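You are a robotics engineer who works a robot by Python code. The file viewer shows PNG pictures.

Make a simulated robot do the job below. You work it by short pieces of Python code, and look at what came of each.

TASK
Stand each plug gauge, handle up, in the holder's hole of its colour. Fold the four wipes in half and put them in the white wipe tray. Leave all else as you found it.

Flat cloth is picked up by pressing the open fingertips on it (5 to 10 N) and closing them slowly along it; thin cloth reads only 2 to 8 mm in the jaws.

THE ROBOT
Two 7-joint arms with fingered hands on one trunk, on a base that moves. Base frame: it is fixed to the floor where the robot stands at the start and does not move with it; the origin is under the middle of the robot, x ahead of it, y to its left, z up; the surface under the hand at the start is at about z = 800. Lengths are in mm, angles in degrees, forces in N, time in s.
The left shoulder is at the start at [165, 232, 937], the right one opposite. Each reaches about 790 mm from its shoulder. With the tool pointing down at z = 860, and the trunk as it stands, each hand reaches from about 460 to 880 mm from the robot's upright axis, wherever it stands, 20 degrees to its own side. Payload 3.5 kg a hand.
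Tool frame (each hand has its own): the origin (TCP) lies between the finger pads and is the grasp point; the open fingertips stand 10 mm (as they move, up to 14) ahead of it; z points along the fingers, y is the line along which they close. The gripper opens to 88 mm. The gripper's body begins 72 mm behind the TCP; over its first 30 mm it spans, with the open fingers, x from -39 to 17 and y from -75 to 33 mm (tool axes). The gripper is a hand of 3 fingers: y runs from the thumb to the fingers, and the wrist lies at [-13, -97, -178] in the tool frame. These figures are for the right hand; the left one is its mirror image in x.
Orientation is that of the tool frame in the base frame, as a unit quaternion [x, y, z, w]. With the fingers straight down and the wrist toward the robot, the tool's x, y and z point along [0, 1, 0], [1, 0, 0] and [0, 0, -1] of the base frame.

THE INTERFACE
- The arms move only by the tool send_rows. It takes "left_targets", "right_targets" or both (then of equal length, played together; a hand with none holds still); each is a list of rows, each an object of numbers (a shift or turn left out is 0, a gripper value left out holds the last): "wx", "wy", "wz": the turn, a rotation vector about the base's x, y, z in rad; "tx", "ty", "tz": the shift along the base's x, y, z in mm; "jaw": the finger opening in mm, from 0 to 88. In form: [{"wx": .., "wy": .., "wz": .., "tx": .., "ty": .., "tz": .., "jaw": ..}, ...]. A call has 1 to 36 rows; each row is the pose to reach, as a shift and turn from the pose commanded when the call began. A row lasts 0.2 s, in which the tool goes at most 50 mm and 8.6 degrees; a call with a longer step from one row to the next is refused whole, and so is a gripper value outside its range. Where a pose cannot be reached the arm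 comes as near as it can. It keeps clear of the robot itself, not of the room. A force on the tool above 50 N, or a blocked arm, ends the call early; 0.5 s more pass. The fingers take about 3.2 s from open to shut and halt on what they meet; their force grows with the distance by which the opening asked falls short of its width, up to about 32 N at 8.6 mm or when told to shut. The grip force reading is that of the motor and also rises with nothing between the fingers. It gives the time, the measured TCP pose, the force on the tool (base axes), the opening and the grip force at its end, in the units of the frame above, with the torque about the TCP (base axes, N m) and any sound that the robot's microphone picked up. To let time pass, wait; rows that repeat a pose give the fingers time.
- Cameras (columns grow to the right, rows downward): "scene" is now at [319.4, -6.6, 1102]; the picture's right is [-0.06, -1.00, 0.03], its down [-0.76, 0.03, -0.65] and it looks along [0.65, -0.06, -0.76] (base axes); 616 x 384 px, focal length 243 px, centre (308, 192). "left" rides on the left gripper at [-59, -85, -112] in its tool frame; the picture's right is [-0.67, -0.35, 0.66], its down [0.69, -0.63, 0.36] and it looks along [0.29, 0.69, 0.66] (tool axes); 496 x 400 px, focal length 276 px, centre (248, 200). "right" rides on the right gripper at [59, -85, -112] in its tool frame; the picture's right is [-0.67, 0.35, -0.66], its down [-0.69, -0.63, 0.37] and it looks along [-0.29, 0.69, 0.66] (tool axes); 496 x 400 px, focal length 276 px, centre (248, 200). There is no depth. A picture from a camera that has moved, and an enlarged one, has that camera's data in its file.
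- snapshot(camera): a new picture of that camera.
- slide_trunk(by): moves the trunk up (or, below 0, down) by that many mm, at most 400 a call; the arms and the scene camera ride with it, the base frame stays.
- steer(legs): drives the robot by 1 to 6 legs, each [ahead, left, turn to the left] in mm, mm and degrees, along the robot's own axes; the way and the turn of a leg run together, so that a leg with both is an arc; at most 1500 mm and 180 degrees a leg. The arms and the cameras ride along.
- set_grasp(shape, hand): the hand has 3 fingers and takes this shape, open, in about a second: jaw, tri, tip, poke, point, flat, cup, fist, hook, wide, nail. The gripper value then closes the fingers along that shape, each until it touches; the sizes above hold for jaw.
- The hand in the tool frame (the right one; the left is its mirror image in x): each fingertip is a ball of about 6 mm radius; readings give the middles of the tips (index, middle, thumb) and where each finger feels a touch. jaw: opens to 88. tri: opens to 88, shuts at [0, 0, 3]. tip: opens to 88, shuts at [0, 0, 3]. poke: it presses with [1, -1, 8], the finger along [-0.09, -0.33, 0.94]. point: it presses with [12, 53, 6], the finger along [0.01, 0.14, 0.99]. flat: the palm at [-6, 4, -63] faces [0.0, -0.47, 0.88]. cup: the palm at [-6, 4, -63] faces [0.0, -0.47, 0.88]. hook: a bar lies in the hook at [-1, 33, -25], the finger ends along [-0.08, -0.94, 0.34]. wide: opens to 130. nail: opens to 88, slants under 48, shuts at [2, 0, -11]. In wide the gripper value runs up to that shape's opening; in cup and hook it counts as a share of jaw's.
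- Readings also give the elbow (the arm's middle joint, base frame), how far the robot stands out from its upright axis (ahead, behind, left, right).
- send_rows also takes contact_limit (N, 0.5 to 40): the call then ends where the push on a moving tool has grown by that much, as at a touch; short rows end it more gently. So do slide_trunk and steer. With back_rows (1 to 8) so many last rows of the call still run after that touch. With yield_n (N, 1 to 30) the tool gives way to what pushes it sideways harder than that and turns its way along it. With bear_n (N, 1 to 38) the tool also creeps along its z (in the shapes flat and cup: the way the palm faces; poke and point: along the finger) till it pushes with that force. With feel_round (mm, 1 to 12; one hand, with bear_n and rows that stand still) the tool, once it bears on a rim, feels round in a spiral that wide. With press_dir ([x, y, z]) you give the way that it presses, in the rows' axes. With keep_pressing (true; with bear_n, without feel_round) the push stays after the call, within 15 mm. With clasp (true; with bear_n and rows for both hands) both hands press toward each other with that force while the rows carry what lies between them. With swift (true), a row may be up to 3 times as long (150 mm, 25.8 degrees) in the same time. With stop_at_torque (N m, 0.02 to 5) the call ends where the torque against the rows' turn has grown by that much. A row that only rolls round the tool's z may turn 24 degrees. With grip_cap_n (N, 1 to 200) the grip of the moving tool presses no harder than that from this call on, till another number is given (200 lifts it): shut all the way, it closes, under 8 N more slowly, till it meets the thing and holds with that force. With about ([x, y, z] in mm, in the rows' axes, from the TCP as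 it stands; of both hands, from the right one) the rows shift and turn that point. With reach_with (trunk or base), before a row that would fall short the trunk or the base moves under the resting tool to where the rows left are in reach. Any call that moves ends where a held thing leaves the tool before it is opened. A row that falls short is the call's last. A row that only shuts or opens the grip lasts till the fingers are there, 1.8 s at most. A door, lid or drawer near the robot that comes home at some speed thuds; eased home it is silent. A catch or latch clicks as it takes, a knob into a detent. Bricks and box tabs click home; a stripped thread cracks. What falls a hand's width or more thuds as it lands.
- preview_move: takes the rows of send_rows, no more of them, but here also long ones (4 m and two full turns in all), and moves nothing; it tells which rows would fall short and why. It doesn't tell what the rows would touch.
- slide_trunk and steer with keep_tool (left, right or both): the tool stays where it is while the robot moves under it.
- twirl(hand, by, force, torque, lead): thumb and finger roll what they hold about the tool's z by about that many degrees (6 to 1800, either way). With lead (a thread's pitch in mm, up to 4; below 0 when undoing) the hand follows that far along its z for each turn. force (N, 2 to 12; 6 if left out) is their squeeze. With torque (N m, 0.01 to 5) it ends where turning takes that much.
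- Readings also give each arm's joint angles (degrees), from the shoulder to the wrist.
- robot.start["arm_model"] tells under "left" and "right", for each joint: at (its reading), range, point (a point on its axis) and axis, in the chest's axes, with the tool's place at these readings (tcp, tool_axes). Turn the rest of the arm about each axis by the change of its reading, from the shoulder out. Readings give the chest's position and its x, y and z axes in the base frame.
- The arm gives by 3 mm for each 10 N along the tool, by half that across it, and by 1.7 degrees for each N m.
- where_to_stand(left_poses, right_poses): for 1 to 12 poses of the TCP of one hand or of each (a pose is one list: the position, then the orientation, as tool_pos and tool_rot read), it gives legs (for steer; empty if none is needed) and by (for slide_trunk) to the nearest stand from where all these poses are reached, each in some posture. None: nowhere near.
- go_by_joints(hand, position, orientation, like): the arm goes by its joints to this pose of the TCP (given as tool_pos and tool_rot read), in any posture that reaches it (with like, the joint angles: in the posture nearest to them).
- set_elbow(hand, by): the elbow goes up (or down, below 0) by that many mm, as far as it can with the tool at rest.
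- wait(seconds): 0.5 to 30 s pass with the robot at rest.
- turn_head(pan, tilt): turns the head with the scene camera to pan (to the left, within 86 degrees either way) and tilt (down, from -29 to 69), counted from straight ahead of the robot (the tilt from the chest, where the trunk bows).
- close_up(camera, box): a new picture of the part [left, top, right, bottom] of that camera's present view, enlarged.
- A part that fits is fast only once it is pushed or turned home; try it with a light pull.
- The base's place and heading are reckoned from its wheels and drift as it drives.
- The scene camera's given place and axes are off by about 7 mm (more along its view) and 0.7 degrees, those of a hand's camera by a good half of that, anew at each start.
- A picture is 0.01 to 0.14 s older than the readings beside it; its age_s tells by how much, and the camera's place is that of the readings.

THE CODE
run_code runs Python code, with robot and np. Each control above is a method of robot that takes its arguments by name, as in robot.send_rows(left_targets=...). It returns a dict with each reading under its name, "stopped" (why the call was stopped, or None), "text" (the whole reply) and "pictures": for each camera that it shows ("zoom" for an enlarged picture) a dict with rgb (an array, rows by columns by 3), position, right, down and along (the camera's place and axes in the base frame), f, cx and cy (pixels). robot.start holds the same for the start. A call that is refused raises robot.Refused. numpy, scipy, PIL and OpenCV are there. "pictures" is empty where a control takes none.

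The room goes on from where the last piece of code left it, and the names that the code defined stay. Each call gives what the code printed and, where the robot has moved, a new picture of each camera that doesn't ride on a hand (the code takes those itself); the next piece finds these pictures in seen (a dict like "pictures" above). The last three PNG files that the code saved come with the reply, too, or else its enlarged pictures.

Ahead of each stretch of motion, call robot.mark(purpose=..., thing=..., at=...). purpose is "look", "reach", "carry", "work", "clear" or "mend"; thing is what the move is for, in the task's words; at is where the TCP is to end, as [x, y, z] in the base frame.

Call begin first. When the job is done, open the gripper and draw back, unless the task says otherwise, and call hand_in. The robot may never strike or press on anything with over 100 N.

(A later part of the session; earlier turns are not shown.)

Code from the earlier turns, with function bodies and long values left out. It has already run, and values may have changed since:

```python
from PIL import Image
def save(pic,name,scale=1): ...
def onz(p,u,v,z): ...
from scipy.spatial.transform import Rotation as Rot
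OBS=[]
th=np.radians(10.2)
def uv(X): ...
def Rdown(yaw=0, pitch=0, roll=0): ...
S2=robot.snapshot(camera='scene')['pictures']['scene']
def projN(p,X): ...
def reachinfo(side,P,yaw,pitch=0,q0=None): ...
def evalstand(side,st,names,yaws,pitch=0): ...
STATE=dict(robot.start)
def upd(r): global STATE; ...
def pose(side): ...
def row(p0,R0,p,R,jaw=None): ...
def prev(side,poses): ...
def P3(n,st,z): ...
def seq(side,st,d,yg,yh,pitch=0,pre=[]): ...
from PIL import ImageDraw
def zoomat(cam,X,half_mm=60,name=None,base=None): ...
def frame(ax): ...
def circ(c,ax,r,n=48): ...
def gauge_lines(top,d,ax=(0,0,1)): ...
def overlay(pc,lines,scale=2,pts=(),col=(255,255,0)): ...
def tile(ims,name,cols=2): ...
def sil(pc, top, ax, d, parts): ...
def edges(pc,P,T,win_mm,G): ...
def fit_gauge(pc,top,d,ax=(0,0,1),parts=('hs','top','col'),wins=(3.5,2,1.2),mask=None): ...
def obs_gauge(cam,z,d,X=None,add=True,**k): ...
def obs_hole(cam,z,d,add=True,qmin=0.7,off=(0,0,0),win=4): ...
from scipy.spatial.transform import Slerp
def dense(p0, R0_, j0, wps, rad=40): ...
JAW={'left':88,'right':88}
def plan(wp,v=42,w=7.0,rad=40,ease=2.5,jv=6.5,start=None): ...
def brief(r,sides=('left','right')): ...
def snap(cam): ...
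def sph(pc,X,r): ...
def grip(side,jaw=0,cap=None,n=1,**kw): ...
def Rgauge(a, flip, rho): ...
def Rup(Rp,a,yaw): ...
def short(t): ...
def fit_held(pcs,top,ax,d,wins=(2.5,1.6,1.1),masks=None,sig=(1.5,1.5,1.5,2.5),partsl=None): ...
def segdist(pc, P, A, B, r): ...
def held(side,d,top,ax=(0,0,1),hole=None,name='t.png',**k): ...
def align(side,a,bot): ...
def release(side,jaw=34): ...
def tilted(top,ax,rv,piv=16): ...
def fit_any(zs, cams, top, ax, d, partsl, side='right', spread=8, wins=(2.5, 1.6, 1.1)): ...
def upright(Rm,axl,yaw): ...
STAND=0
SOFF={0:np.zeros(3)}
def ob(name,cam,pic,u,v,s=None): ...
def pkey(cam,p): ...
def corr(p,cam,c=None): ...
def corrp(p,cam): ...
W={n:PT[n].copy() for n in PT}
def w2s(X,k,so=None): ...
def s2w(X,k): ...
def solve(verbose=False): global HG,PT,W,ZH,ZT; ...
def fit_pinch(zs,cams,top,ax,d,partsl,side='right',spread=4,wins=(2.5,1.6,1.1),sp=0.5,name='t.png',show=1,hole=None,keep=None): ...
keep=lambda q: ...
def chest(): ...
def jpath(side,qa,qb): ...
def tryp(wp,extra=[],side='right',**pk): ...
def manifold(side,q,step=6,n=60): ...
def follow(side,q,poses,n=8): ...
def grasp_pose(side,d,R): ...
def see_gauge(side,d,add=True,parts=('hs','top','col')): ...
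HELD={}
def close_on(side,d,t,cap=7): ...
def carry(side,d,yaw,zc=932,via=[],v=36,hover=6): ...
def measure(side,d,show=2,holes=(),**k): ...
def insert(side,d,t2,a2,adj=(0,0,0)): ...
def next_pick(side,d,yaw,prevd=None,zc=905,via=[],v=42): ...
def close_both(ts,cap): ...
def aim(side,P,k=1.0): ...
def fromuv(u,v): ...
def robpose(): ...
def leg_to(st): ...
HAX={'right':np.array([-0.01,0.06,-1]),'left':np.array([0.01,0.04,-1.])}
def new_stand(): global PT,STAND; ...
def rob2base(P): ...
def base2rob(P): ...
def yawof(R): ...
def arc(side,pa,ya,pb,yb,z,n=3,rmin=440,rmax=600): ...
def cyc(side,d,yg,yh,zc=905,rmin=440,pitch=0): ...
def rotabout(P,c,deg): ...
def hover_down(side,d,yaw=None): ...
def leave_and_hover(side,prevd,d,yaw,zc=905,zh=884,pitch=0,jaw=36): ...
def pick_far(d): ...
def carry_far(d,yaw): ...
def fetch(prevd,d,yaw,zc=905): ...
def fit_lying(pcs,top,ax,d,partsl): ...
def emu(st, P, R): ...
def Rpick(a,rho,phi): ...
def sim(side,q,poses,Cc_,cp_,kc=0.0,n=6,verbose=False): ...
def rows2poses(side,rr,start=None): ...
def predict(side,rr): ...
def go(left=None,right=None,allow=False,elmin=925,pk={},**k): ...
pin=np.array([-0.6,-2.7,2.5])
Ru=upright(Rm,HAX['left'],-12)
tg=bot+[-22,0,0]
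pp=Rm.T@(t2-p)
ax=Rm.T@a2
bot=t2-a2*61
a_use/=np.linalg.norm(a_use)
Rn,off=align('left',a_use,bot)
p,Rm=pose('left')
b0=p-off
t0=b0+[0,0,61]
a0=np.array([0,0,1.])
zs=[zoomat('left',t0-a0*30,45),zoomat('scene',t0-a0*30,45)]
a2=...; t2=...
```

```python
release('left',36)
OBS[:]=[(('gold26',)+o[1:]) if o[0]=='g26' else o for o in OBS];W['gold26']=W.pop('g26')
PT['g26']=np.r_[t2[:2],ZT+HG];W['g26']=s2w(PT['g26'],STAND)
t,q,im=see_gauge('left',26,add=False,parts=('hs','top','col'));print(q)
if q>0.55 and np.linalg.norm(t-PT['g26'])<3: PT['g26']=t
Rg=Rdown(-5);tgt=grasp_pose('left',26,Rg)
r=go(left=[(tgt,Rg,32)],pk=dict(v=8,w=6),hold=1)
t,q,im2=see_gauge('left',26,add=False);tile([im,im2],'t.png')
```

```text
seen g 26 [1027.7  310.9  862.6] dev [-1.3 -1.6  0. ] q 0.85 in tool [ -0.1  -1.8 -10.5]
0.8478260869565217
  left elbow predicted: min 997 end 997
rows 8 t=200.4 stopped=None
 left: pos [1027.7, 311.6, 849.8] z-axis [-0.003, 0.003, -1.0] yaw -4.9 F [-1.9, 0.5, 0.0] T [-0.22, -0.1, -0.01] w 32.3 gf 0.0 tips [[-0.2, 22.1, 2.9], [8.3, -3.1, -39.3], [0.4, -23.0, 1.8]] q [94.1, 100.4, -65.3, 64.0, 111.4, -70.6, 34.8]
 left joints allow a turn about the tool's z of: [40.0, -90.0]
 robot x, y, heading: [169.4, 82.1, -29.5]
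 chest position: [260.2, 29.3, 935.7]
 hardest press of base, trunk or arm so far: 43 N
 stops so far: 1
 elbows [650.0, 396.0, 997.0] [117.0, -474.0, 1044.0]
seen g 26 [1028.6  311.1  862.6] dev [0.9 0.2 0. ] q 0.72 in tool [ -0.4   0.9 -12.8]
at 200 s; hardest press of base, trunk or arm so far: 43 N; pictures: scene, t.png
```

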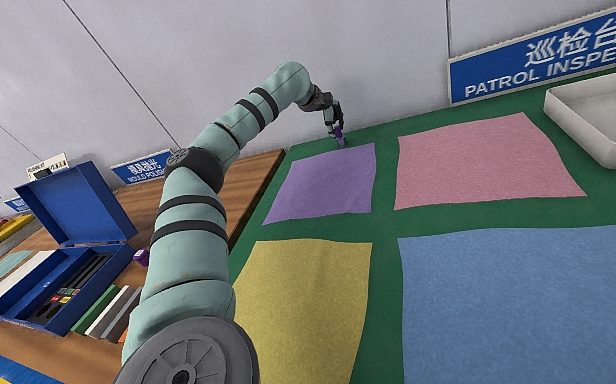

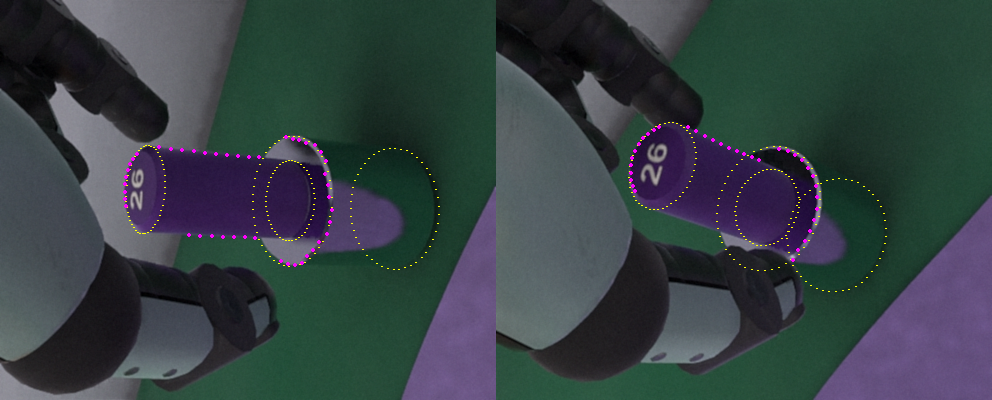

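```python
ok=close_on('left',26,t);assert ok
upd(robot.turn_head(pan=-5,tilt=14))
z=zoomat('scene',PT['h26'],60);obs_hole('scene',z,26,win=6);ob('screw','scene',z,*projN(corr(z,'scene'),PT['screw']),s=1e3)
solve();hd=robpose()[1]
r=carry_far(26,hd-20)
t2,a2=measure('left',26,show=2)
```

```text
closed: shift [0. 0. 0.] top in tool [ -0.4   0.9 -13.2] touch [[-0.4, 7.1, 2.7], None, [-0.1, -8.1, 1.9]] tips [[-0.7, 10.9, 3.0], [7.2, -2.4, -44.1], [0.2, -12.9, 2.1]] w 12.9 gf 7.2
h 26 scene [ 762.9 -295.6  826.6] dev [-0.1  0.6  0. ] q 1.0
cal {'scene': [2.32, -3.1, -2.74, -0.01, 0.17, 0.37], 'left': [0.02, 2.4, 5.47, -0.29, -0.04, -0.09], 'right': [-3.1, 2.22, -7.13, 0.05, -0.39, 0.29]} zt,hg,zh [800.4  62.  826.4] rms 0.38 stand [3.19, 0.53, -0.03] last pose err [-0.0, -0.04, 0.02, -0.01, -0.0, -0.0]
  left elbow predicted: min 992 end 992
rows 23 t=209.4 stopped=None
 left: pos [763.7, -296.4, 880.8] z-axis [0.012, 0.009, -1.0] yaw -49.8 F [-1.0, -0.8, -2.1] T [-0.32, 0.01, 0.19] w 13.9 gf 7.1 tips [[-0.7, 10.9, 3.0], [7.0, -2.9, -48.8], [-0.9, -11.7, 2.1]] q [122.1, 35.1, -66.3, 70.5, 96.7, -90.6, 70.4]
 left_touch: [[-0.9, 8.1, 3.3], None, [-1.0, -8.2, 2.0]]
 left joints allow a turn about the tool's z of: [70.0, -60.0]
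 robot x, y, heading: [169.4, 82.1, -29.5]
 chest position: [259.9, 27.5, 936.3]
 hardest press of base, trunk or arm so far: 43 N
 stops so far: 1
 elbows [691.0, 68.0, 996.0] [116.0, -474.0, 1045.0]
q 0.76 x [-0.9 -1.2  0.5  0.   0.5] tilt [-0.3  0.3] in tool [ -1.3  -0.7 -13. ] [0.014, -0.006, -1.0] bottom-hole [-0.7 -1.1  6.4]
at 209 s; hardest press of base, trunk or arm so far: 43 N; pictures: scene, t.png
```

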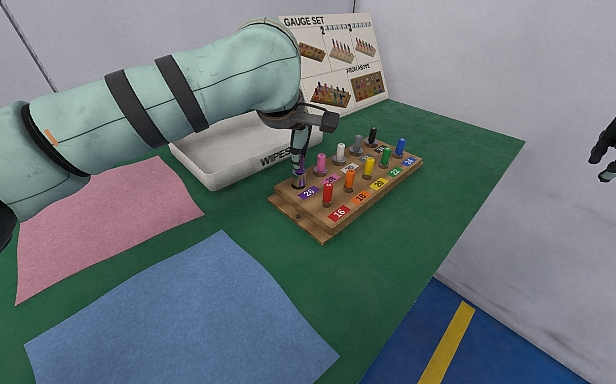

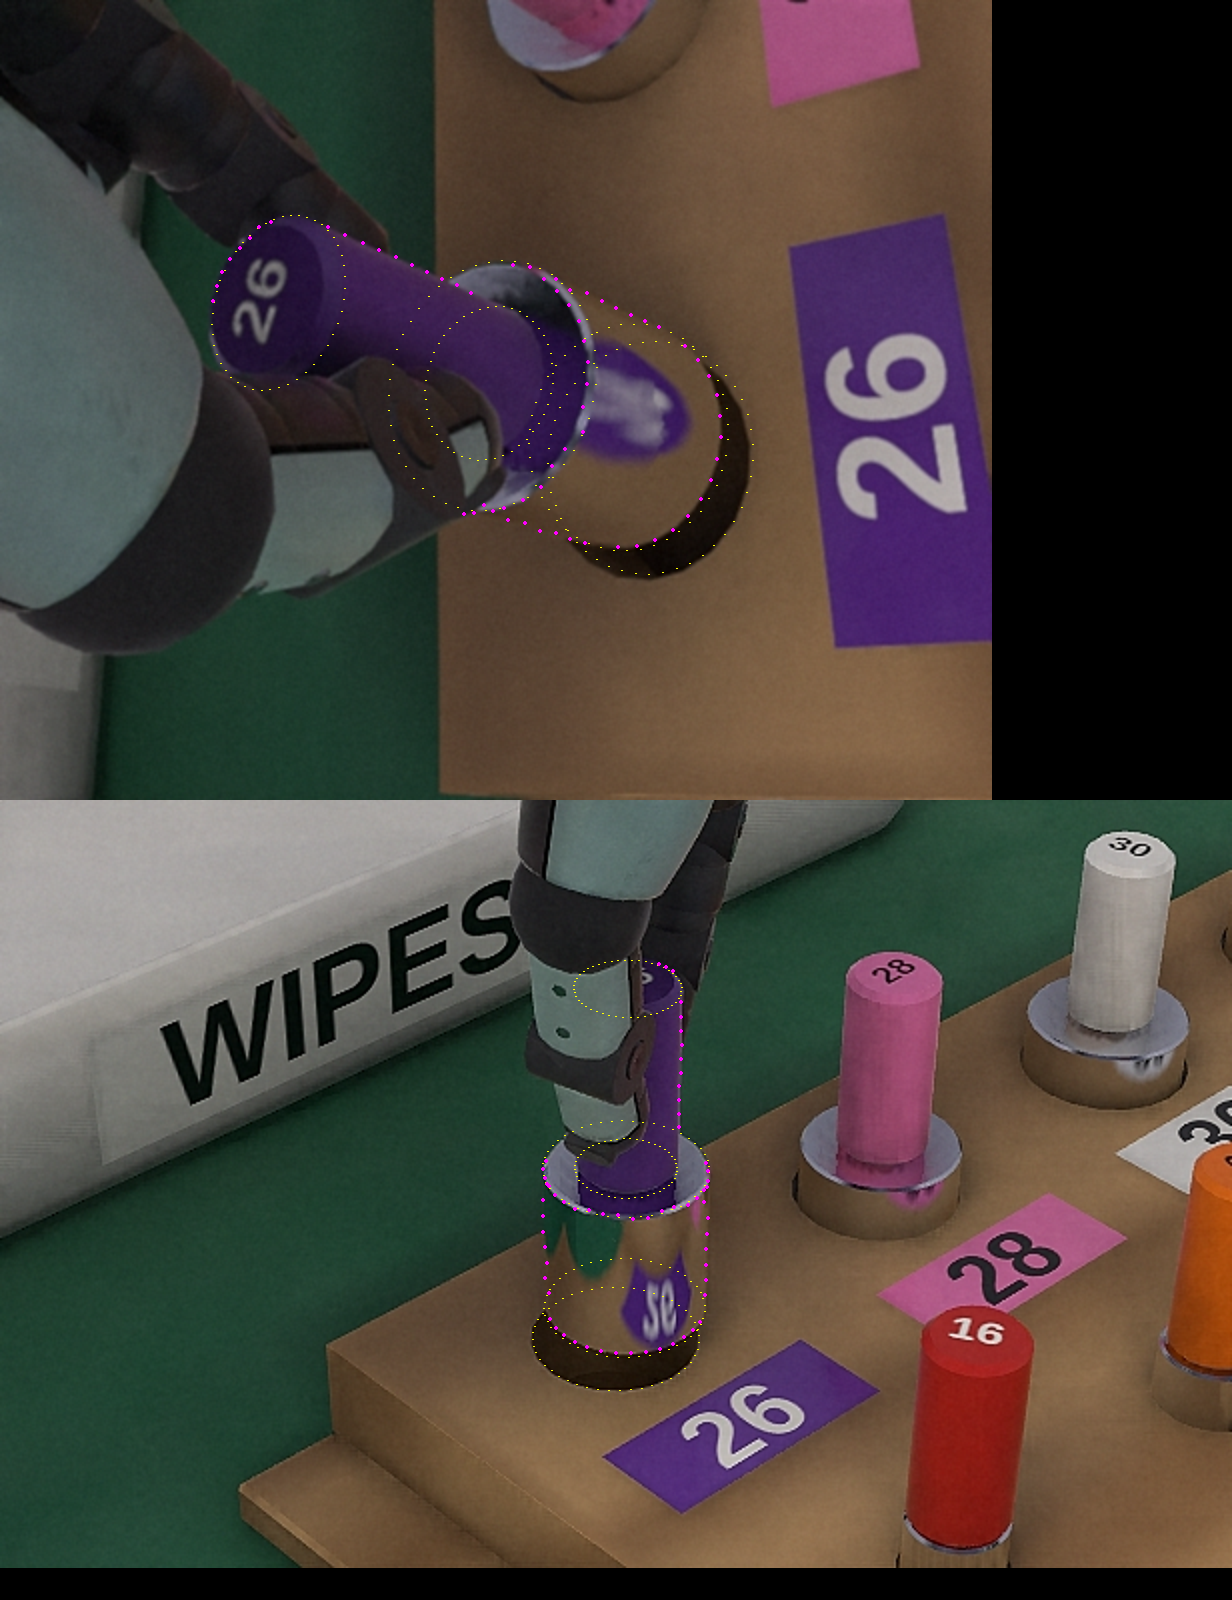

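```python
ok=insert('left',26,t2,a2,adj=np.array([0.3,-0.3,0]));assert ok
p,Rm=pose('left');robot.mark(purpose='clear',thing='purple plug gauge 26',at=[float(p[0]),float(p[1]),930]);release('left',34)
U={n:uv(W[n]) for n in W}
for c in('blue','yel','pink','pur'): print(c,{k:U['c_%s_%s'%(c,k)][:2].round().tolist() for k in('nl','nr','fl','fr') if 'c_%s_%s'%(c,k) in U})
print('yel nl',uv(onz(corr(S2,'scene'),10/2,465/2,801.5)))
z=zoomat('scene',(PT['h20']+PT['h30'])/2+[0,0,15],120);save(z,'t.png',2)
```

```text
left elbow predicted: min 983 end 983
rows 7 t=211.3 stopped=None
 left: pos [764.9, -295.3, 857.0] z-axis [0.012, 0.009, -1.0] yaw -49.8 F [-1.8, -0.5, 1.6] T [-0.19, 0.03, 0.14] w 13.9 gf 7.0 tips [[-0.7, 10.9, 3.0], [7.0, -2.9, -48.8], [-0.9, -11.7, 2.1]] q [120.2, 35.7, -68.4, 72.3, 94.5, -87.4, 70.8]
 left_touch: [[-1.3, 7.2, 3.3], None, [-1.8, -7.6, 2.4]]
 left joints allow a turn about the tool's z of: [70.0, -60.0]
 robot x, y, heading: [169.4, 82.1, -29.5]
 chest position: [259.4, 27.7, 936.7]
 hardest press of base, trunk or arm so far: 43 N
 stops so far: 1
 elbows [695.0, 72.0, 987.0] [116.0, -473.0, 1046.0]
lower end vs hole [  0.5  -0.1 -17.4]
blue {'nl': [452.0, -20.0], 'nr': [455.0, -269.0], 'fl': [714.0, -19.0], 'fr': [718.0, -268.0]}
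yel {'nr': [446.0, 42.0], 'fl': [726.0, 270.0], 'fr': [707.0, 21.0]}
pink {'nl': [778.0, -14.0], 'nr': [769.0, -264.0], 'fl': [1043.0, -27.0], 'fr': [1031.0, -276.0]}
pur {'nl': [770.0, 276.0], 'nr': [778.0, 28.0], 'fl': [1033.0, 283.0], 'fr': [1039.0, 33.0]}
yel nl [464.8 291.9 801.5]
at 213 s; hardest press of base, trunk or arm so far: 43 N; pictures: scene, t.png
```

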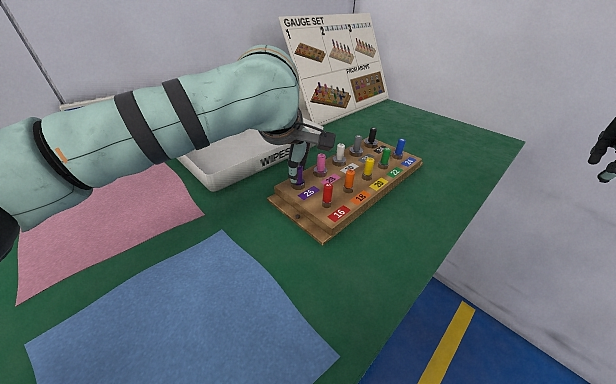

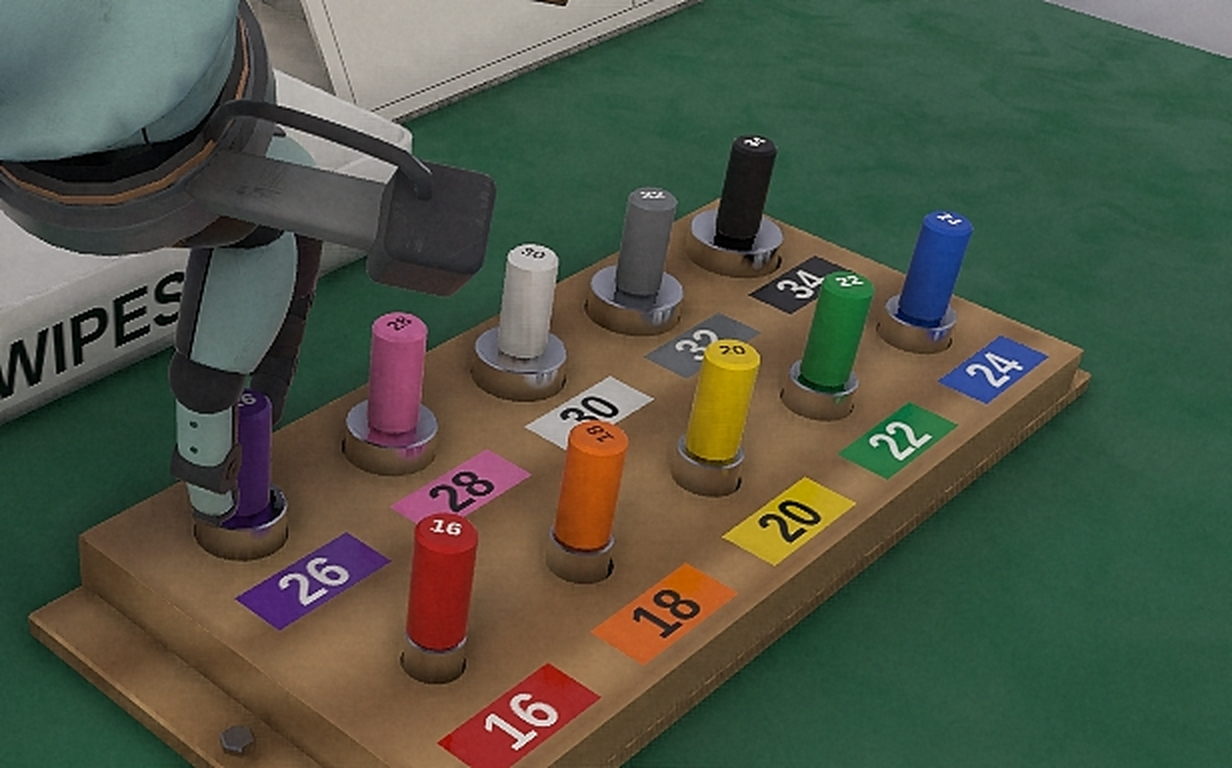

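```python
hd=robpose()[1];pl,Rl=pose('left');pr,Rr=pose('right')
def RP(x,y,z,pitch=0): return rob2base([x,y,z]),Rdown(robpose()[1],pitch)
def prev2(Lp,Rp_):
    pl,Rl=pose('left');pr,Rr=pose('right')
    t=robot.preview_move(left_targets=[row(pl,Rl,*x) for x in Lp],right_targets=[row(pr,Rr,*x) for x in Rp_])['text']
    return ' | '.join(short(l) for l in t.split('\n') if 'fingertips' not in l)
for hw in(95,100,105):
    seqs=[(700,930,0),(735,808,0),(735,975,5),(820,975,15),(820,925,15),(700,820,15),(680,930,0),(560,930,0),(560,808,0),(570,1000,0),(760,1000,10)]
    print(hw,prev2([(np.r_[pl[:2],930],Rl)]+[RP(x,hw,z,pt) for x,z,pt in seqs],[(pr,Rr)]+[RP(x,-hw,z,pt) for x,z,pt in seqs]))
Cc,cpp=chest()
for s,sg in(('left',1),('right',-1)):
    P=[pose(s)]+([(np.r_[pl[:2],930],Rl)] if s=='left' else [])+[RP(x,sg*100,z,pt) for x,z,pt in seqs];D=[]
    for (p0,R0_),(p1,R1_) in zip(P[:-1],P[1:]):
        sl=Slerp([0,1],Rot.from_matrix([R0_,R1_]));D+=[(p0+(p1-p0)*t,sl(t).as_matrix()) for t in np.linspace(0,1,9)[1:]]
    for x in sim(s,STATE[s+'_joint angles'],D,Cc,cpp)[7::8]: print(s,x[0].round(),x[1][2].round(),round(x[2],1))
```

```text
95 every row is in reach
100 every row is in reach
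105 every row is in reach
left [127.  35. -66.  65. 103. -94.  68.] 1024.0 0.0
left [ 126.   54.  -70.   82.  105. -101.   88.] 1033.0 0.0
left [113.  50. -72.  80.  89. -87.  85.] 968.0 0.0
left [ 129.   50.  -68.   71.  101. -100.   80.] 1044.0 0.0
left [127.  41. -67.  51.  85. -81.  65.] 1028.0 0.0
left [122.  43. -69.  59.  80. -78.  70.] 1004.0 0.0
left [111.  59. -74. 104.  72. -88. 104.] 970.0 0.0
left [ 127.   57.  -71.   88.  107. -102.   92.] 1039.0 0.0
left [ 134.   68.  -74.  117.  117. -108.  114.] 1069.0 0.0
left [ 119.   66.  -78.  126.   96. -100.  120.] 1009.0 0.0
left [ 141.   66.  -73.  105.  126. -114.  108.] 1097.0 0.0
left [130.  48. -66.  65.  95. -96.  75.] 1048.0 0.0
right [ 143.   55.  -98.   82. -114.   82. -144.] 1096.0 0.0
right [ 130.   51.  -99.   80. -121.   69. -134.] 1034.0 0.0
right [ 145.   51.  -97.   71. -114.   81. -150.] 1103.0 0.0
right [ 138.   42.  -95.   51. -116.   68. -153.] 1071.0 0.0
right [ 135.   44.  -97.   58. -121.   64. -144.] 1054.0 0.0
right [ 133.   58. -104.  103. -146.   71. -108.] 1052.0 0.0
right [ 145.   57. -100.   88. -114.   82. -141.] 1104.0 0.0
right [ 154.   68.  -99.  116. -117.   89. -126.] 1127.0 0.0
right [ 141.   65. -104.  125. -133.   81. -107.] 1081.0 0.0
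right [ 160.   66.  -98.  105. -111.   95. -138.] 1149.0 0.0
right [ 146.   49.  -98.   65. -114.   77. -151.] 1107.0 0.0
at 213 s; hardest press of base, trunk or arm so far: 43 N; pictures: scene
```

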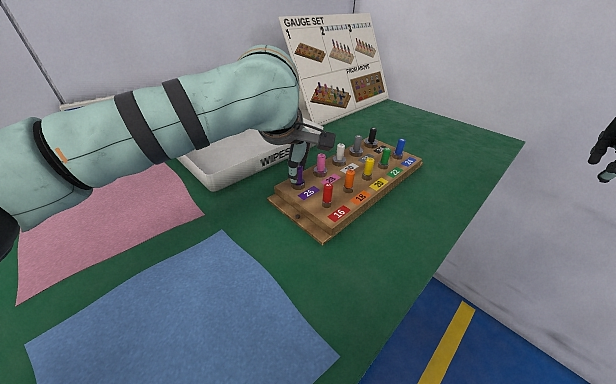

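```python
pl,Rl=pose('left');pr,Rr=pose('right');HW=100
PL,RL_=RP(720,HW,930);PR,RR_=RP(720,-HW,930)
r=go(left=[(np.r_[pl[:2],922],None,None),((np.r_[pl[:2],930]+PL)/2,None,None),(PL,RL_,None)],
     right=[(pr+[0,0,-0.5],None,None),(rob2base([650,-290,940]),Rdown(hd-18),None),(PR,RR_,None)],pk=dict(rad=25,v=40))
cen=lambda c:np.mean([U['c_%s_%s'%(c,k)] for k in('nl','nr','fl','fr')],0)
cpk=cen('pink');print(cpk);lg=leg_to((175,cpk[1],-2));print(lg)
tgt=w2s(np.r_[fromuv(cpk[0],cpk[1]),808],STAND)
robot.mark(purpose='reach',thing='pink wipe, at its middle line',at=[float(x) for x in tgt])
r=upd(robot.steer(legs=[lg]));brief(r);assert r['stopped'] is None;new_stand()
upd(robot.turn_head(pan=0,tilt=14))
for s in('left','right'): r=upd(robot.set_grasp(shape='jaw',hand=s));JAW[s]=88
S10=snap('scene');save(S10,'s10.png',2)
```

```text
left elbow predicted: min 990 end 1029
  right elbow predicted: min 1046 end 1090
rows 14 t=216.7 stopped=None
 left: pos [844.2, -186.5, 929.0] z-axis [-0.009, 0.004, -1.0] yaw -29.7 F [-1.0, -0.5, -1.1] T [-0.21, -0.11, -0.06] w 35.3 gf 0.1 tips [[0.7, 23.0, 3.1], [6.3, -3.4, -40.2], [0.1, -23.3, 1.9]] q [125.3, 51.1, -68.2, 75.8, 104.1, -101.4, 83.8]
 right: pos [747.1, -360.4, 929.5] z-axis [0.002, 0.001, -1.0] yaw -29.7 F [0.8, 1.1, -0.3] T [-0.45, 0.07, 0.04] w 34.6 gf 0.0 tips [[-0.4, 23.1, 2.4], [-7.7, -3.0, -40.3], [0.2, -23.6, 1.8]] q [141.5, 52.6, -96.5, 75.9, -114.3, 81.8, -147.7]
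 left joints allow a turn about the tool's z of: [80.0, -70.0]
 right joints allow a turn about the tool's z of: [70.0, -20.0]
 robot x, y, heading: [169.4, 82.1, -29.5]
 chest position: [261.6, 28.0, 934.8]
 hardest press of base, trunk or arm so far: 43 N
 stops so far: 1
 elbows [710.0, 145.0, 1026.0] [375.0, -398.0, 1088.0]
[ 905.1 -145.3  802.1]
[68.32061757398394, -187.71503304651625, 37.77021295705973]
t=218.8 stopped=None
 left: pos [896.6, 95.6, 929.3] z-axis [-0.011, -0.004, -1.0] yaw 8.6 F [-0.1, -1.8, -0.5] T [-0.05, -0.12, 0.2] w 35.3 gf 0.1 tips [[0.7, 23.0, 3.1], [6.3, -3.4, -40.2], [0.1, -23.3, 1.9]] q [125.3, 51.2, -68.2, 75.9, 104.2, -101.4, 83.9]
 right: pos [927.9, -101.7, 930.1] z-axis [0.001, 0.002, -1.0] yaw 8.6 F [1.4, 0.4, 0.0] T [-0.25, 0.02, 0.24] w 34.6 gf 0.0 tips [[-0.4, 23.1, 2.4], [-7.7, -3.0, -40.3], [0.2, -23.6, 1.8]] q [141.6, 52.9, -96.5, 76.3, -114.3, 81.9, -147.6]
 robot x, y, heading: [203.0, -115.1, 9.0]
 chest position: [307.1, -98.1, 934.8]
 hardest press of base, trunk or arm so far: 43 N
 stops so far: 1
at 223 s; hardest press of base, trunk or arm so far: 43 N; pictures: scene, s10.png
```

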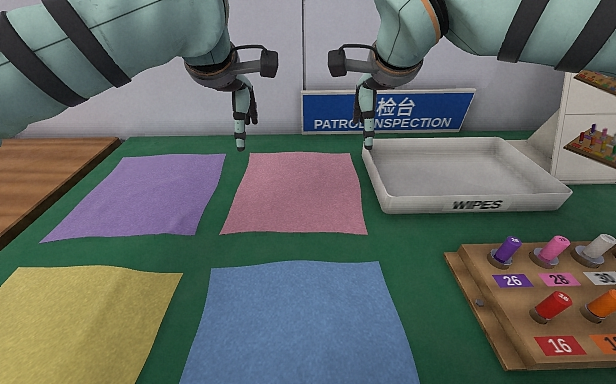

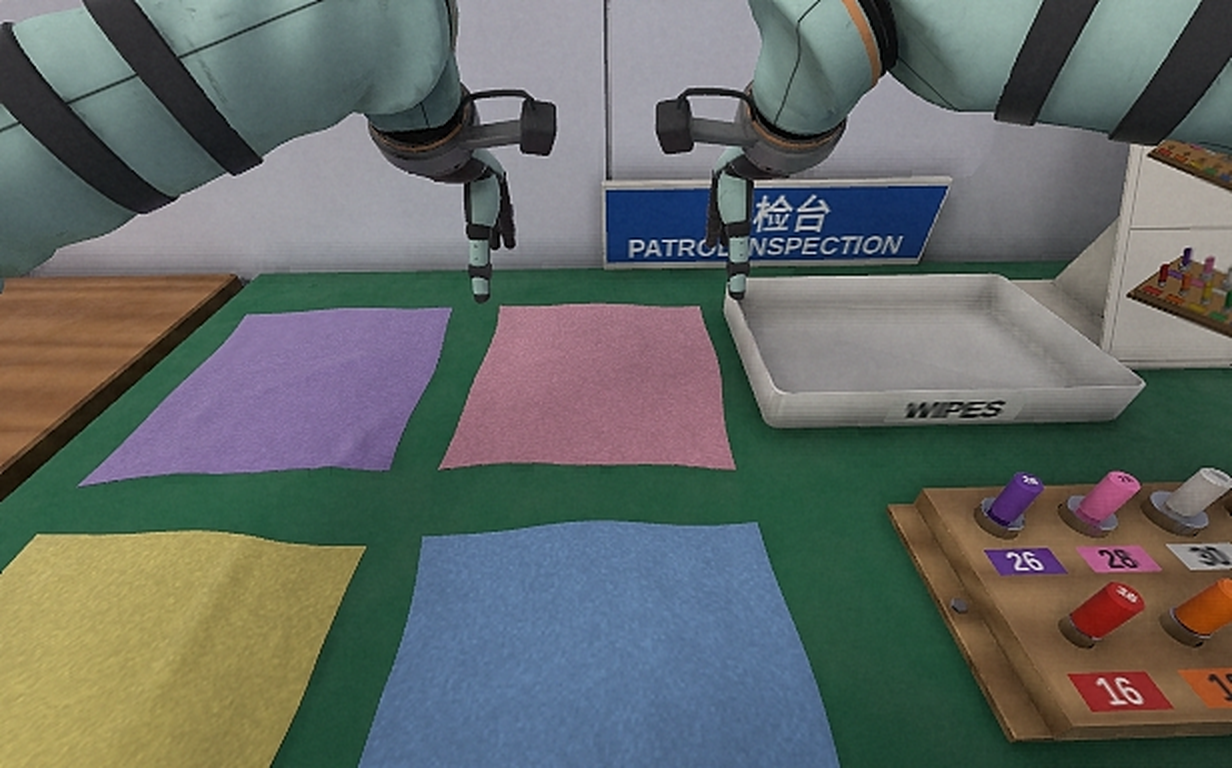

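```python
import cv2
for n,u,v in[('c_pur_nl',79,486),('c_pur_nr',390,470),('c_pur_fr',452,308),('c_pur_fl',246,315),('c_pink_nl',439,469),('c_pink_nr',736,470),('c_pink_fr',699,307),('c_pink_fl',499,307),('c_blue_fl',423,537),('c_blue_fr',758,522),('c_yel_fr',366,547),('c_yel_fl',35,534),('screw',960,604)]:
    ob(n,'scene',S10,u/2,v/2,0.6)
solve()
def T2B(u,v,z): return w2s(np.r_[fromuv(u,v),z],STAND)
def B2T(P): return uv(s2w(np.array(P,float),STAND))
def ortho(pc,u0,u1,v0,v1,z,s=2.0):
    us=np.arange(u1,u0,-1/s);vs=np.arange(v1,v0,-1/s);UU,VV=np.meshgrid(us,vs,indexing='ij')
    X=np.stack([UU*np.cos(th)-VV*np.sin(th),UU*np.sin(th)+VV*np.cos(th),np.full_like(UU,z)],-1);q=projN(pc,w2s(X,STAND))-0.5
    return cv2.remap(pc['rgb'].astype('uint8'),q[...,0].astype('float32'),q[...,1].astype('float32'),cv2.INTER_CUBIC),(u1,v1,s)
def gridded(img,g,step=50,pts=()):
    u1,v1,s=g;im=Image.fromarray(img);D=ImageDraw.Draw(im)
    for u in range(int(np.floor(u1/step))*step,int(u1-img.shape[0]/s),-step): y=(u1-u)*s;D.line([(0,y),(12,y)],fill=(255,255,0));D.text((14,y-5),str(u),fill=(255,255,0))
    for v in range(int(np.floor(v1/step))*step,int(v1-img.shape[1]/s),-step): x=(v1-v)*s;D.line([(x,0),(x,12)],fill=(255,255,0));D.text((x-10,14),str(v),fill=(255,255,0))
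    for u,v in pts: x,y=(v1-v)*s,(u1-u)*s;D.ellipse([x-3,y-3,x+3,y+3],fill=(255,0,0))
    return im
def wipe_geom(c,half=165,hw=100,pic=None):
    z=pic or zoomat('scene',T2B(c[0],c[1],802),150);img,g=ortho(corr(z,'scene'),c[0]-half,c[0]+half,c[1]-half,c[1]+half,802)
    f=img.astype(float);ch=f/(f.sum(2,keepdims=True)+1);n=img.shape[0];ref=np.median(ch[n//2-60:n//2+60,n//2-60:n//2+60].reshape(-1,3),0)
    lum=f.sum(2);l0=np.median(lum[n//2-60:n//2+60,n//2-60:n//2+60])
    m=((np.linalg.norm(ch-ref,axis=2)<0.07)&(lum>0.62*l0)).astype('uint8');m=cv2.morphologyEx(m,cv2.MORPH_OPEN,np.ones((7,7)));k,lab=cv2.connectedComponents(m);m=lab==lab[n//2,n//2]
    ii,jj=np.nonzero(m);P=np.c_[g[0]-ii/g[2],g[1]-jj/g[2]];cn=P.mean(0)
    cs=[P[np.argmax((P-cn)@d)] for d in([-1,1],[-1,-1],[1,1],[1,-1])] # nl nr fl fr
    eu=cs[2]+cs[3]-cs[0]-cs[1];ev=cs[0]+cs[2]-cs[1]-cs[3];ang=(np.arctan2(eu[1],eu[0])+np.arctan2(-ev[0],ev[1]))/2
    e1=np.array([np.cos(ang),np.sin(ang)]);e2=np.array([-e1[1],e1[0]]);A=(P-cn)@e1;B=(P-cn)@e2
    sel=np.abs(A)<25;bl,br=np.percentile(B[sel],[99.5,0.5]);b0=(bl+br)/2;out=[]
    for b in(b0+hw,b0-hw):
        sel=np.abs(B-b)<22;a0=A[sel].mean();out.append(cn+e1*a0+e2*b)
    print('centre',cn,'angle',round(np.degrees(ang),1),'size',np.linalg.norm(eu)/2,np.linalg.norm(ev)/2,'mid width',round(bl-br),'pinch',out)
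    return out,np.degrees(ang),gridded(img,g,pts=list(cs)+out)
pin_,ang,im=wipe_geom(cpk);im.save('w.png')
ZT2=zoomat('scene',T2B(920,-470,830),150);save(ZT2,'tray.png',2)
tile([gridded(*ortho(corr(ZT2,'scene'),780,1070,-670,-270,zz)) for zz in(843,803)],'t.png')
```

```text
cal {'scene': [2.3, -3.05, -2.71, -0.0, 0.17, 0.36], 'left': [-0.01, 2.33, 5.44, -0.3, -0.04, -0.07], 'right': [-3.11, 2.23, -7.12, 0.05, -0.39, 0.28]} zt,hg,zh [800.5  61.9 826.4] rms 0.4 stand [2.45, -2.94, 0.07] last pose err [-0.0, 0.0, -0.07, -0.01, -0.0, -0.0]
centre [ 908.6 -147.8] angle -2.5 size 262.78567788218595 249.45052114597797 mid width 251 pinch [array([910.9, -49.7]), array([ 903.1, -249.5])]
at 227 s; hardest press of base, trunk or arm so far: 43 N; pictures: w.png, tray.png, t.png
```

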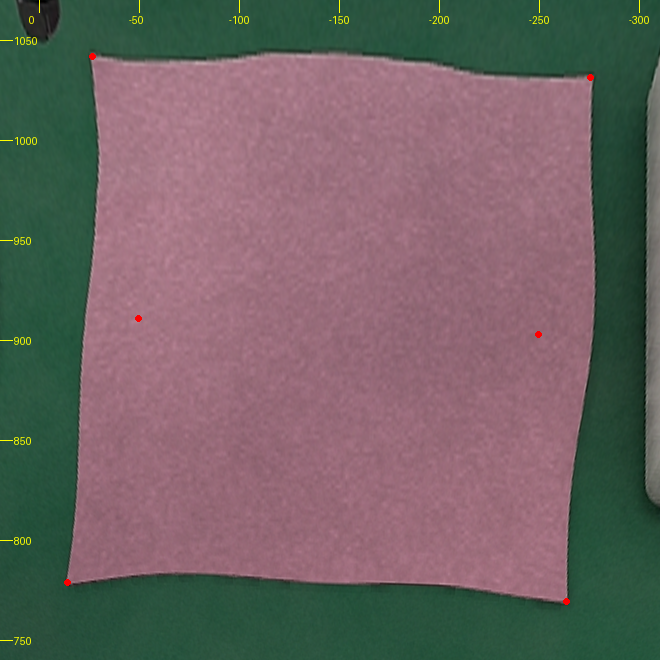

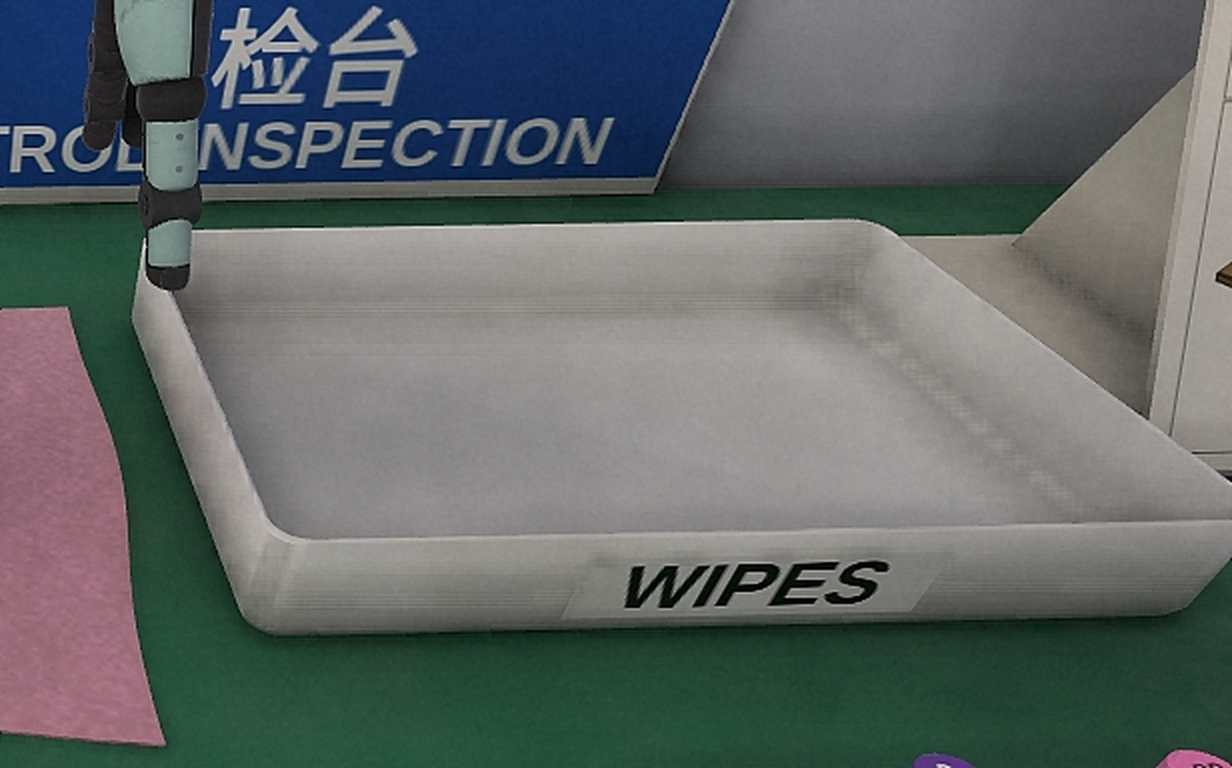

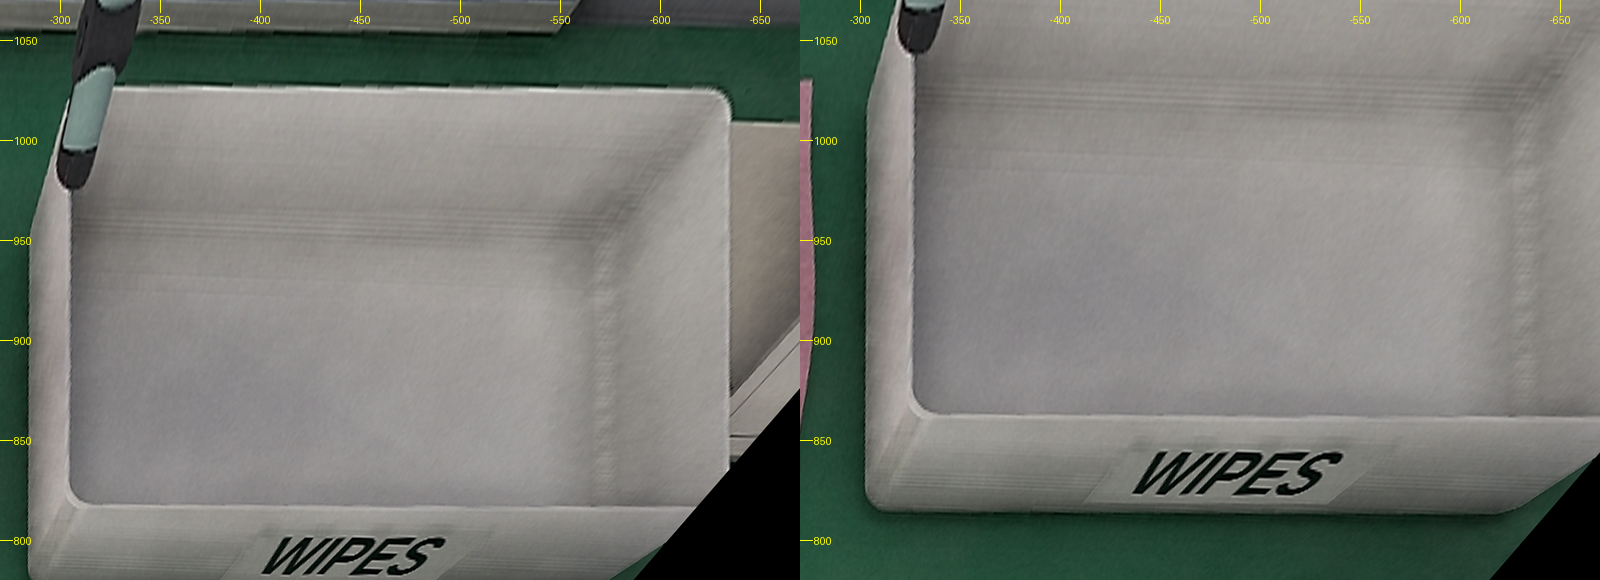

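```python
def T2R(ang,pitch=0): return Rdown(ang+np.degrees(th)+SOFF[STAND][2],pitch)
def to_wipe(pin_,ang,jaw=56,z=814):
    R=T2R(ang);tg=[T2B(*pin_[0],z)-R@np.array([1.,0,0]),T2B(*pin_[1],z)-R@np.array([-1.,0,0])];wp={}
    for s,t in zip(('left','right'),tg):
        p,Rm=pose(s);wp[s]=[(t+[0,0,min(45,(p[2]-z)/2)],R,jaw),(t,None,None)]
    return go(**wp,pk=dict(v=26,rad=25,ease=3),hold=1)
r=to_wipe(pin_,ang)
F0={s:np.array(STATE[s+'_contact_force']) for s in('left','right')}
r=upd(robot.send_rows(left_targets=[{}]*6,right_targets=[{}]*6,bear_n=7,keep_pressing=True,grip_cap_n=25));brief(r)
z=zoomat('scene',T2B(908,-148,815),110);save(z,'t.png',2)
```

```text
left elbow predicted: min 965 end 965
  right elbow predicted: min 1036 end 1036
rows 9 t=231.5 stopped=None
 left: pos [907.0, 109.9, 814.2] z-axis [-0.001, -0.002, -1.0] yaw 8.1 F [-0.2, -0.8, -0.5] T [-0.11, 0.02, 0.13] w 52.8 gf 0.2 tips [[-5.4, 31.6, 4.6], [9.2, 31.8, 3.4], [-0.4, -32.2, 3.1]] q [112.2, 52.3, -69.4, 82.3, 89.9, -88.9, 83.4]
 right: pos [934.8, -86.4, 813.6] z-axis [0.0, 0.0, -1.0] yaw 7.7 F [-1.5, 0.3, 0.2] T [-0.3, -0.08, 0.25] w 55.4 gf 0.2 tips [[5.5, 33.6, 2.5], [-9.2, 32.5, 3.2], [0.3, -34.0, 2.4]] q [130.7, 49.6, -98.4, 80.8, -122.5, 72.2, -132.4]
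 left joints allow a turn about the tool's z of: [90.0, -80.0]
 right joints allow a turn about the tool's z of: [80.0, -30.0]
 robot x, y, heading: [202.7, -114.7, 8.9]
 chest position: [306.5, -97.1, 934.8]
 hardest press of base, trunk or arm so far: 43 N
 stops so far: 1
 elbows [587.0, 295.0, 965.0] [683.0, -354.0, 1037.0]
t=233.2 stopped=None
 left: pos [907.0, 109.0, 810.5] z-axis [0.008, 0.001, -1.0] yaw 8.0 F [0.8, -0.9, 7.1] T [0.03, -0.36, 0.1] w 53.5 gf 0.1 tips [[-6.0, 34.3, 3.0], [9.3, 33.6, 2.9], [-0.2, -34.4, 1.9]] q [111.6, 52.0, -69.5, 82.3, 88.5, -88.1, 83.5]
 right: pos [934.5, -86.6, 810.0] z-axis [0.006, 0.0, -1.0] yaw 7.9 F [0.8, 2.0, 8.1] T [-0.42, -0.07, 0.01] w 55.8 gf 0.1 tips [[5.5, 33.6, 2.5], [-9.2, 34.1, 3.1], [0.3, -34.0, 2.4]] q [130.1, 49.4, -98.5, 80.7, -122.9, 71.5, -132.0]
 left_mean force: [0.84, -0.92, 5.42]
 left_still pressing with: 7
 right_mean force: [0.34, 1.55, 5.51]
 right_still pressing with: 7
 left joints allow a turn about the tool's z of: [90.0, -80.0]
 right joints allow a turn about the tool's z of: [80.0, -30.0]
 robot x, y, heading: [202.7, -114.7, 9.0]
 chest position: [304.3, -97.4, 935.1]
 hardest press of base, trunk or arm so far: 43 N
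 stops so far: 1
at 233 s; hardest press of base, trunk or arm so far: 43 N; pictures: scene, t.png
```

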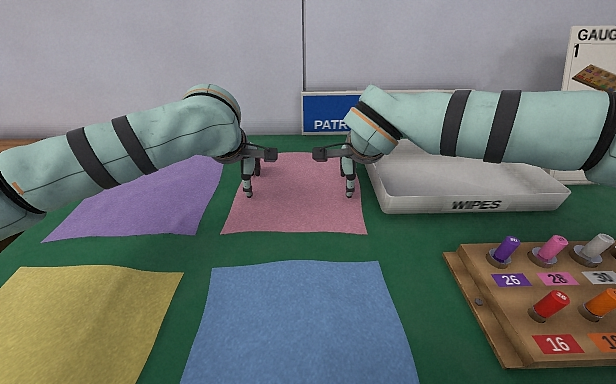

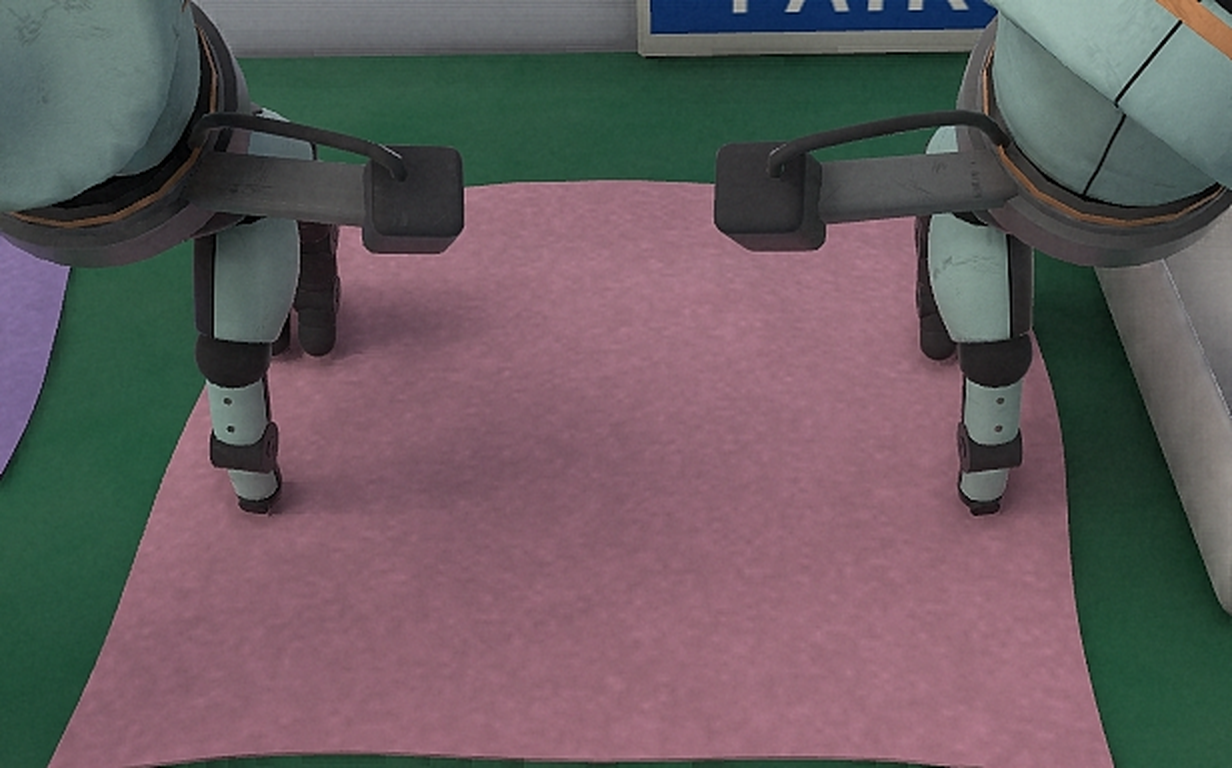

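```python
robot.mark(purpose='work',thing='pink wipe, pinch its middle line to fold it',at=STATE['right_tool_pos'])
rows=[dict(jaw=float(j)) for j in np.linspace(56,0,13)[1:]]+[dict(jaw=0.0)]
r=upd(robot.send_rows(left_targets=rows,right_targets=rows,bear_n=7,grip_cap_n=25));JAW.update(left=0,right=0);brief(r)
z=zoomat('scene',T2B(908,-148,815),130)
ims=[Image.fromarray(z['rgb'])]+[Image.fromarray(zoomat(s,pose(s)[0],70)['rgb']) for s in('left','right')];tile(ims,'t.png',3)
gridded(*ortho(corr(z,'scene'),740,1070,-310,20,802)).save('w.png')
```

```text
t=238.1 stopped=stopped in row 9 (right hand): the held thing left the tool; the commanded pose is now the measured one
 left: pos [907.6, 109.2, 809.3] z-axis [0.003, 0.0, -1.0] yaw 8.0 F [0.3, -1.0, 0.7] T [-0.24, -0.15, 0.01] w 9.2 gf 22.2 tips [[-4.7, 7.3, 2.1], [8.7, 5.8, 0.2], [0.0, 4.1, -3.3]] q [111.7, 52.2, -69.4, 82.6, 88.8, -88.4, 83.7]
 right: pos [935.1, -86.2, 808.7] z-axis [0.003, 0.0, -1.0] yaw 7.7 F [0.0, 1.7, 0.4] T [-0.37, -0.05, -0.15] w 11.6 gf 23.9 tips [[3.4, 6.8, 0.8], [-9.0, 9.4, 0.7], [0.4, -0.4, -1.8]] q [130.3, 49.6, -98.5, 81.1, -123.1, 71.7, -131.7]
 left_mean force: [1.04, -0.79, 6.44]
 right_mean force: [1.31, 1.82, 6.68]
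 left joints allow a turn about the tool's z of: [90.0, -80.0]
 right joints allow a turn about the tool's z of: [80.0, -30.0]
 robot x, y, heading: [202.7, -114.7, 9.0]
 chest position: [306.5, -97.1, 934.6]
 hardest press of base, trunk or arm so far: 43 N
 stops so far: 1
 stopped in row 9 (right hand): the held thing left the tool; the commanded pose is now the measured one
at 239 s; hardest press of base, trunk or arm so far: 43 N; pictures: scene, t.png, w.png
```

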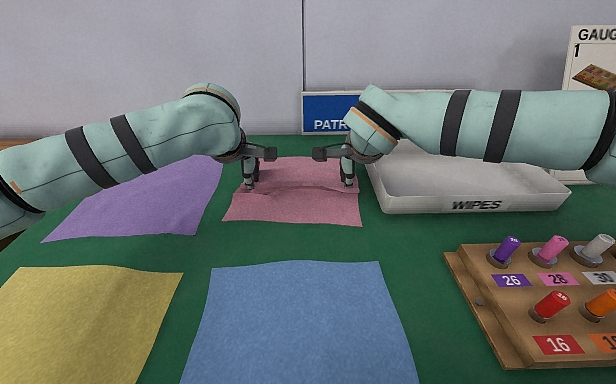

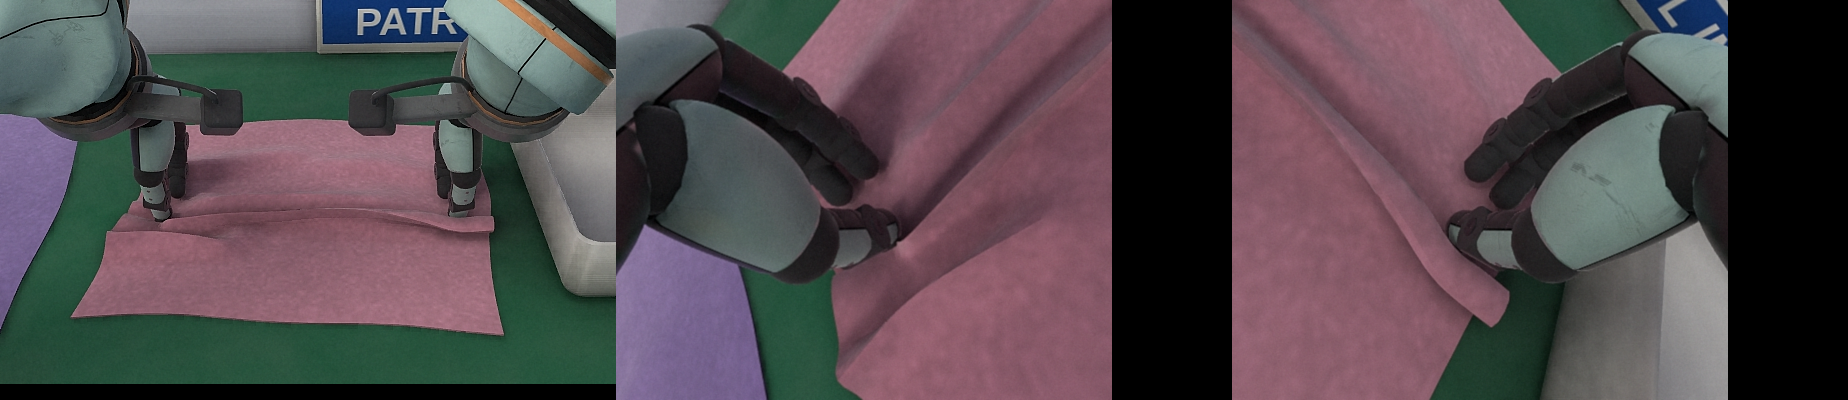

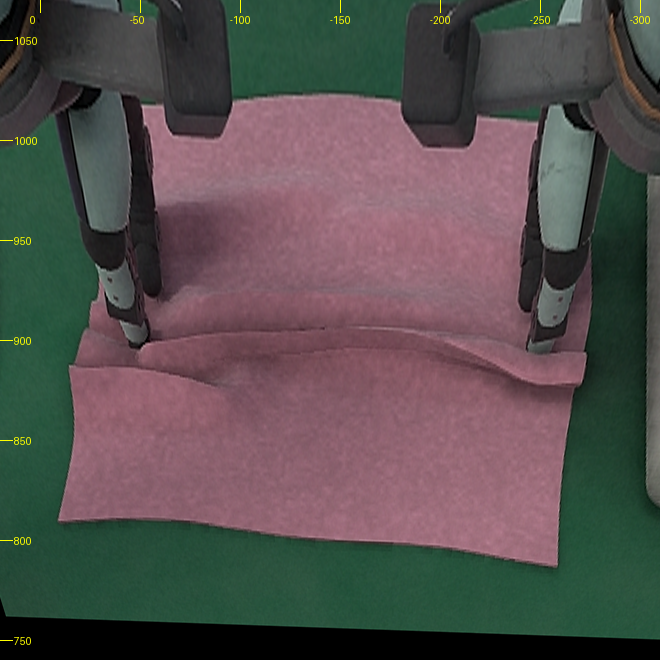

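```python
r=upd(robot.wait(seconds=0.5));brief(r)
ims=[Image.fromarray(zoomat(s,pose(s)[0],35)['rgb']).resize((744,600)) for s in('left','right')]+[Image.fromarray(zoomat('scene',pose(s)[0],35)['rgb']).resize((744,464)) for s in('left','right')];tile(ims,'t.png',2)
```

```text
t=239.3 stopped=None
 left: pos [906.8, 109.2, 811.0] z-axis [0.003, 0.0, -1.0] yaw 8.1 F [-1.8, 0.0, 4.7] T [-0.17, -0.15, -0.05] w 15.8 gf 0.0 tips [[-4.9, 14.8, 3.0], [8.8, 13.3, 2.4], [0.0, -13.2, 2.2]] q [111.7, 52.1, -69.4, 82.4, 88.9, -88.4, 83.6]
 right: pos [934.8, -86.1, 810.4] z-axis [0.003, 0.0, -1.0] yaw 7.7 F [0.6, 1.1, 4.3] T [-0.29, 0.0, -0.21] w 12.5 gf 0.0 tips [[6.3, 13.8, 2.5], [-8.8, 12.0, 3.5], [-0.3, -11.8, 3.3]] q [130.2, 49.4, -98.5, 80.7, -122.9, 71.7, -132.0]
 left_mean force: [-2.21, 0.22, 4.05]
 right_mean force: [0.45, 1.02, 3.97]
 robot x, y, heading: [202.7, -114.7, 9.0]
 chest position: [304.9, -97.3, 935.1]
 hardest press of base, trunk or arm so far: 43 N
 stops so far: 1
at 239 s; hardest press of base, trunk or arm so far: 43 N; pictures: scene, t.png
```

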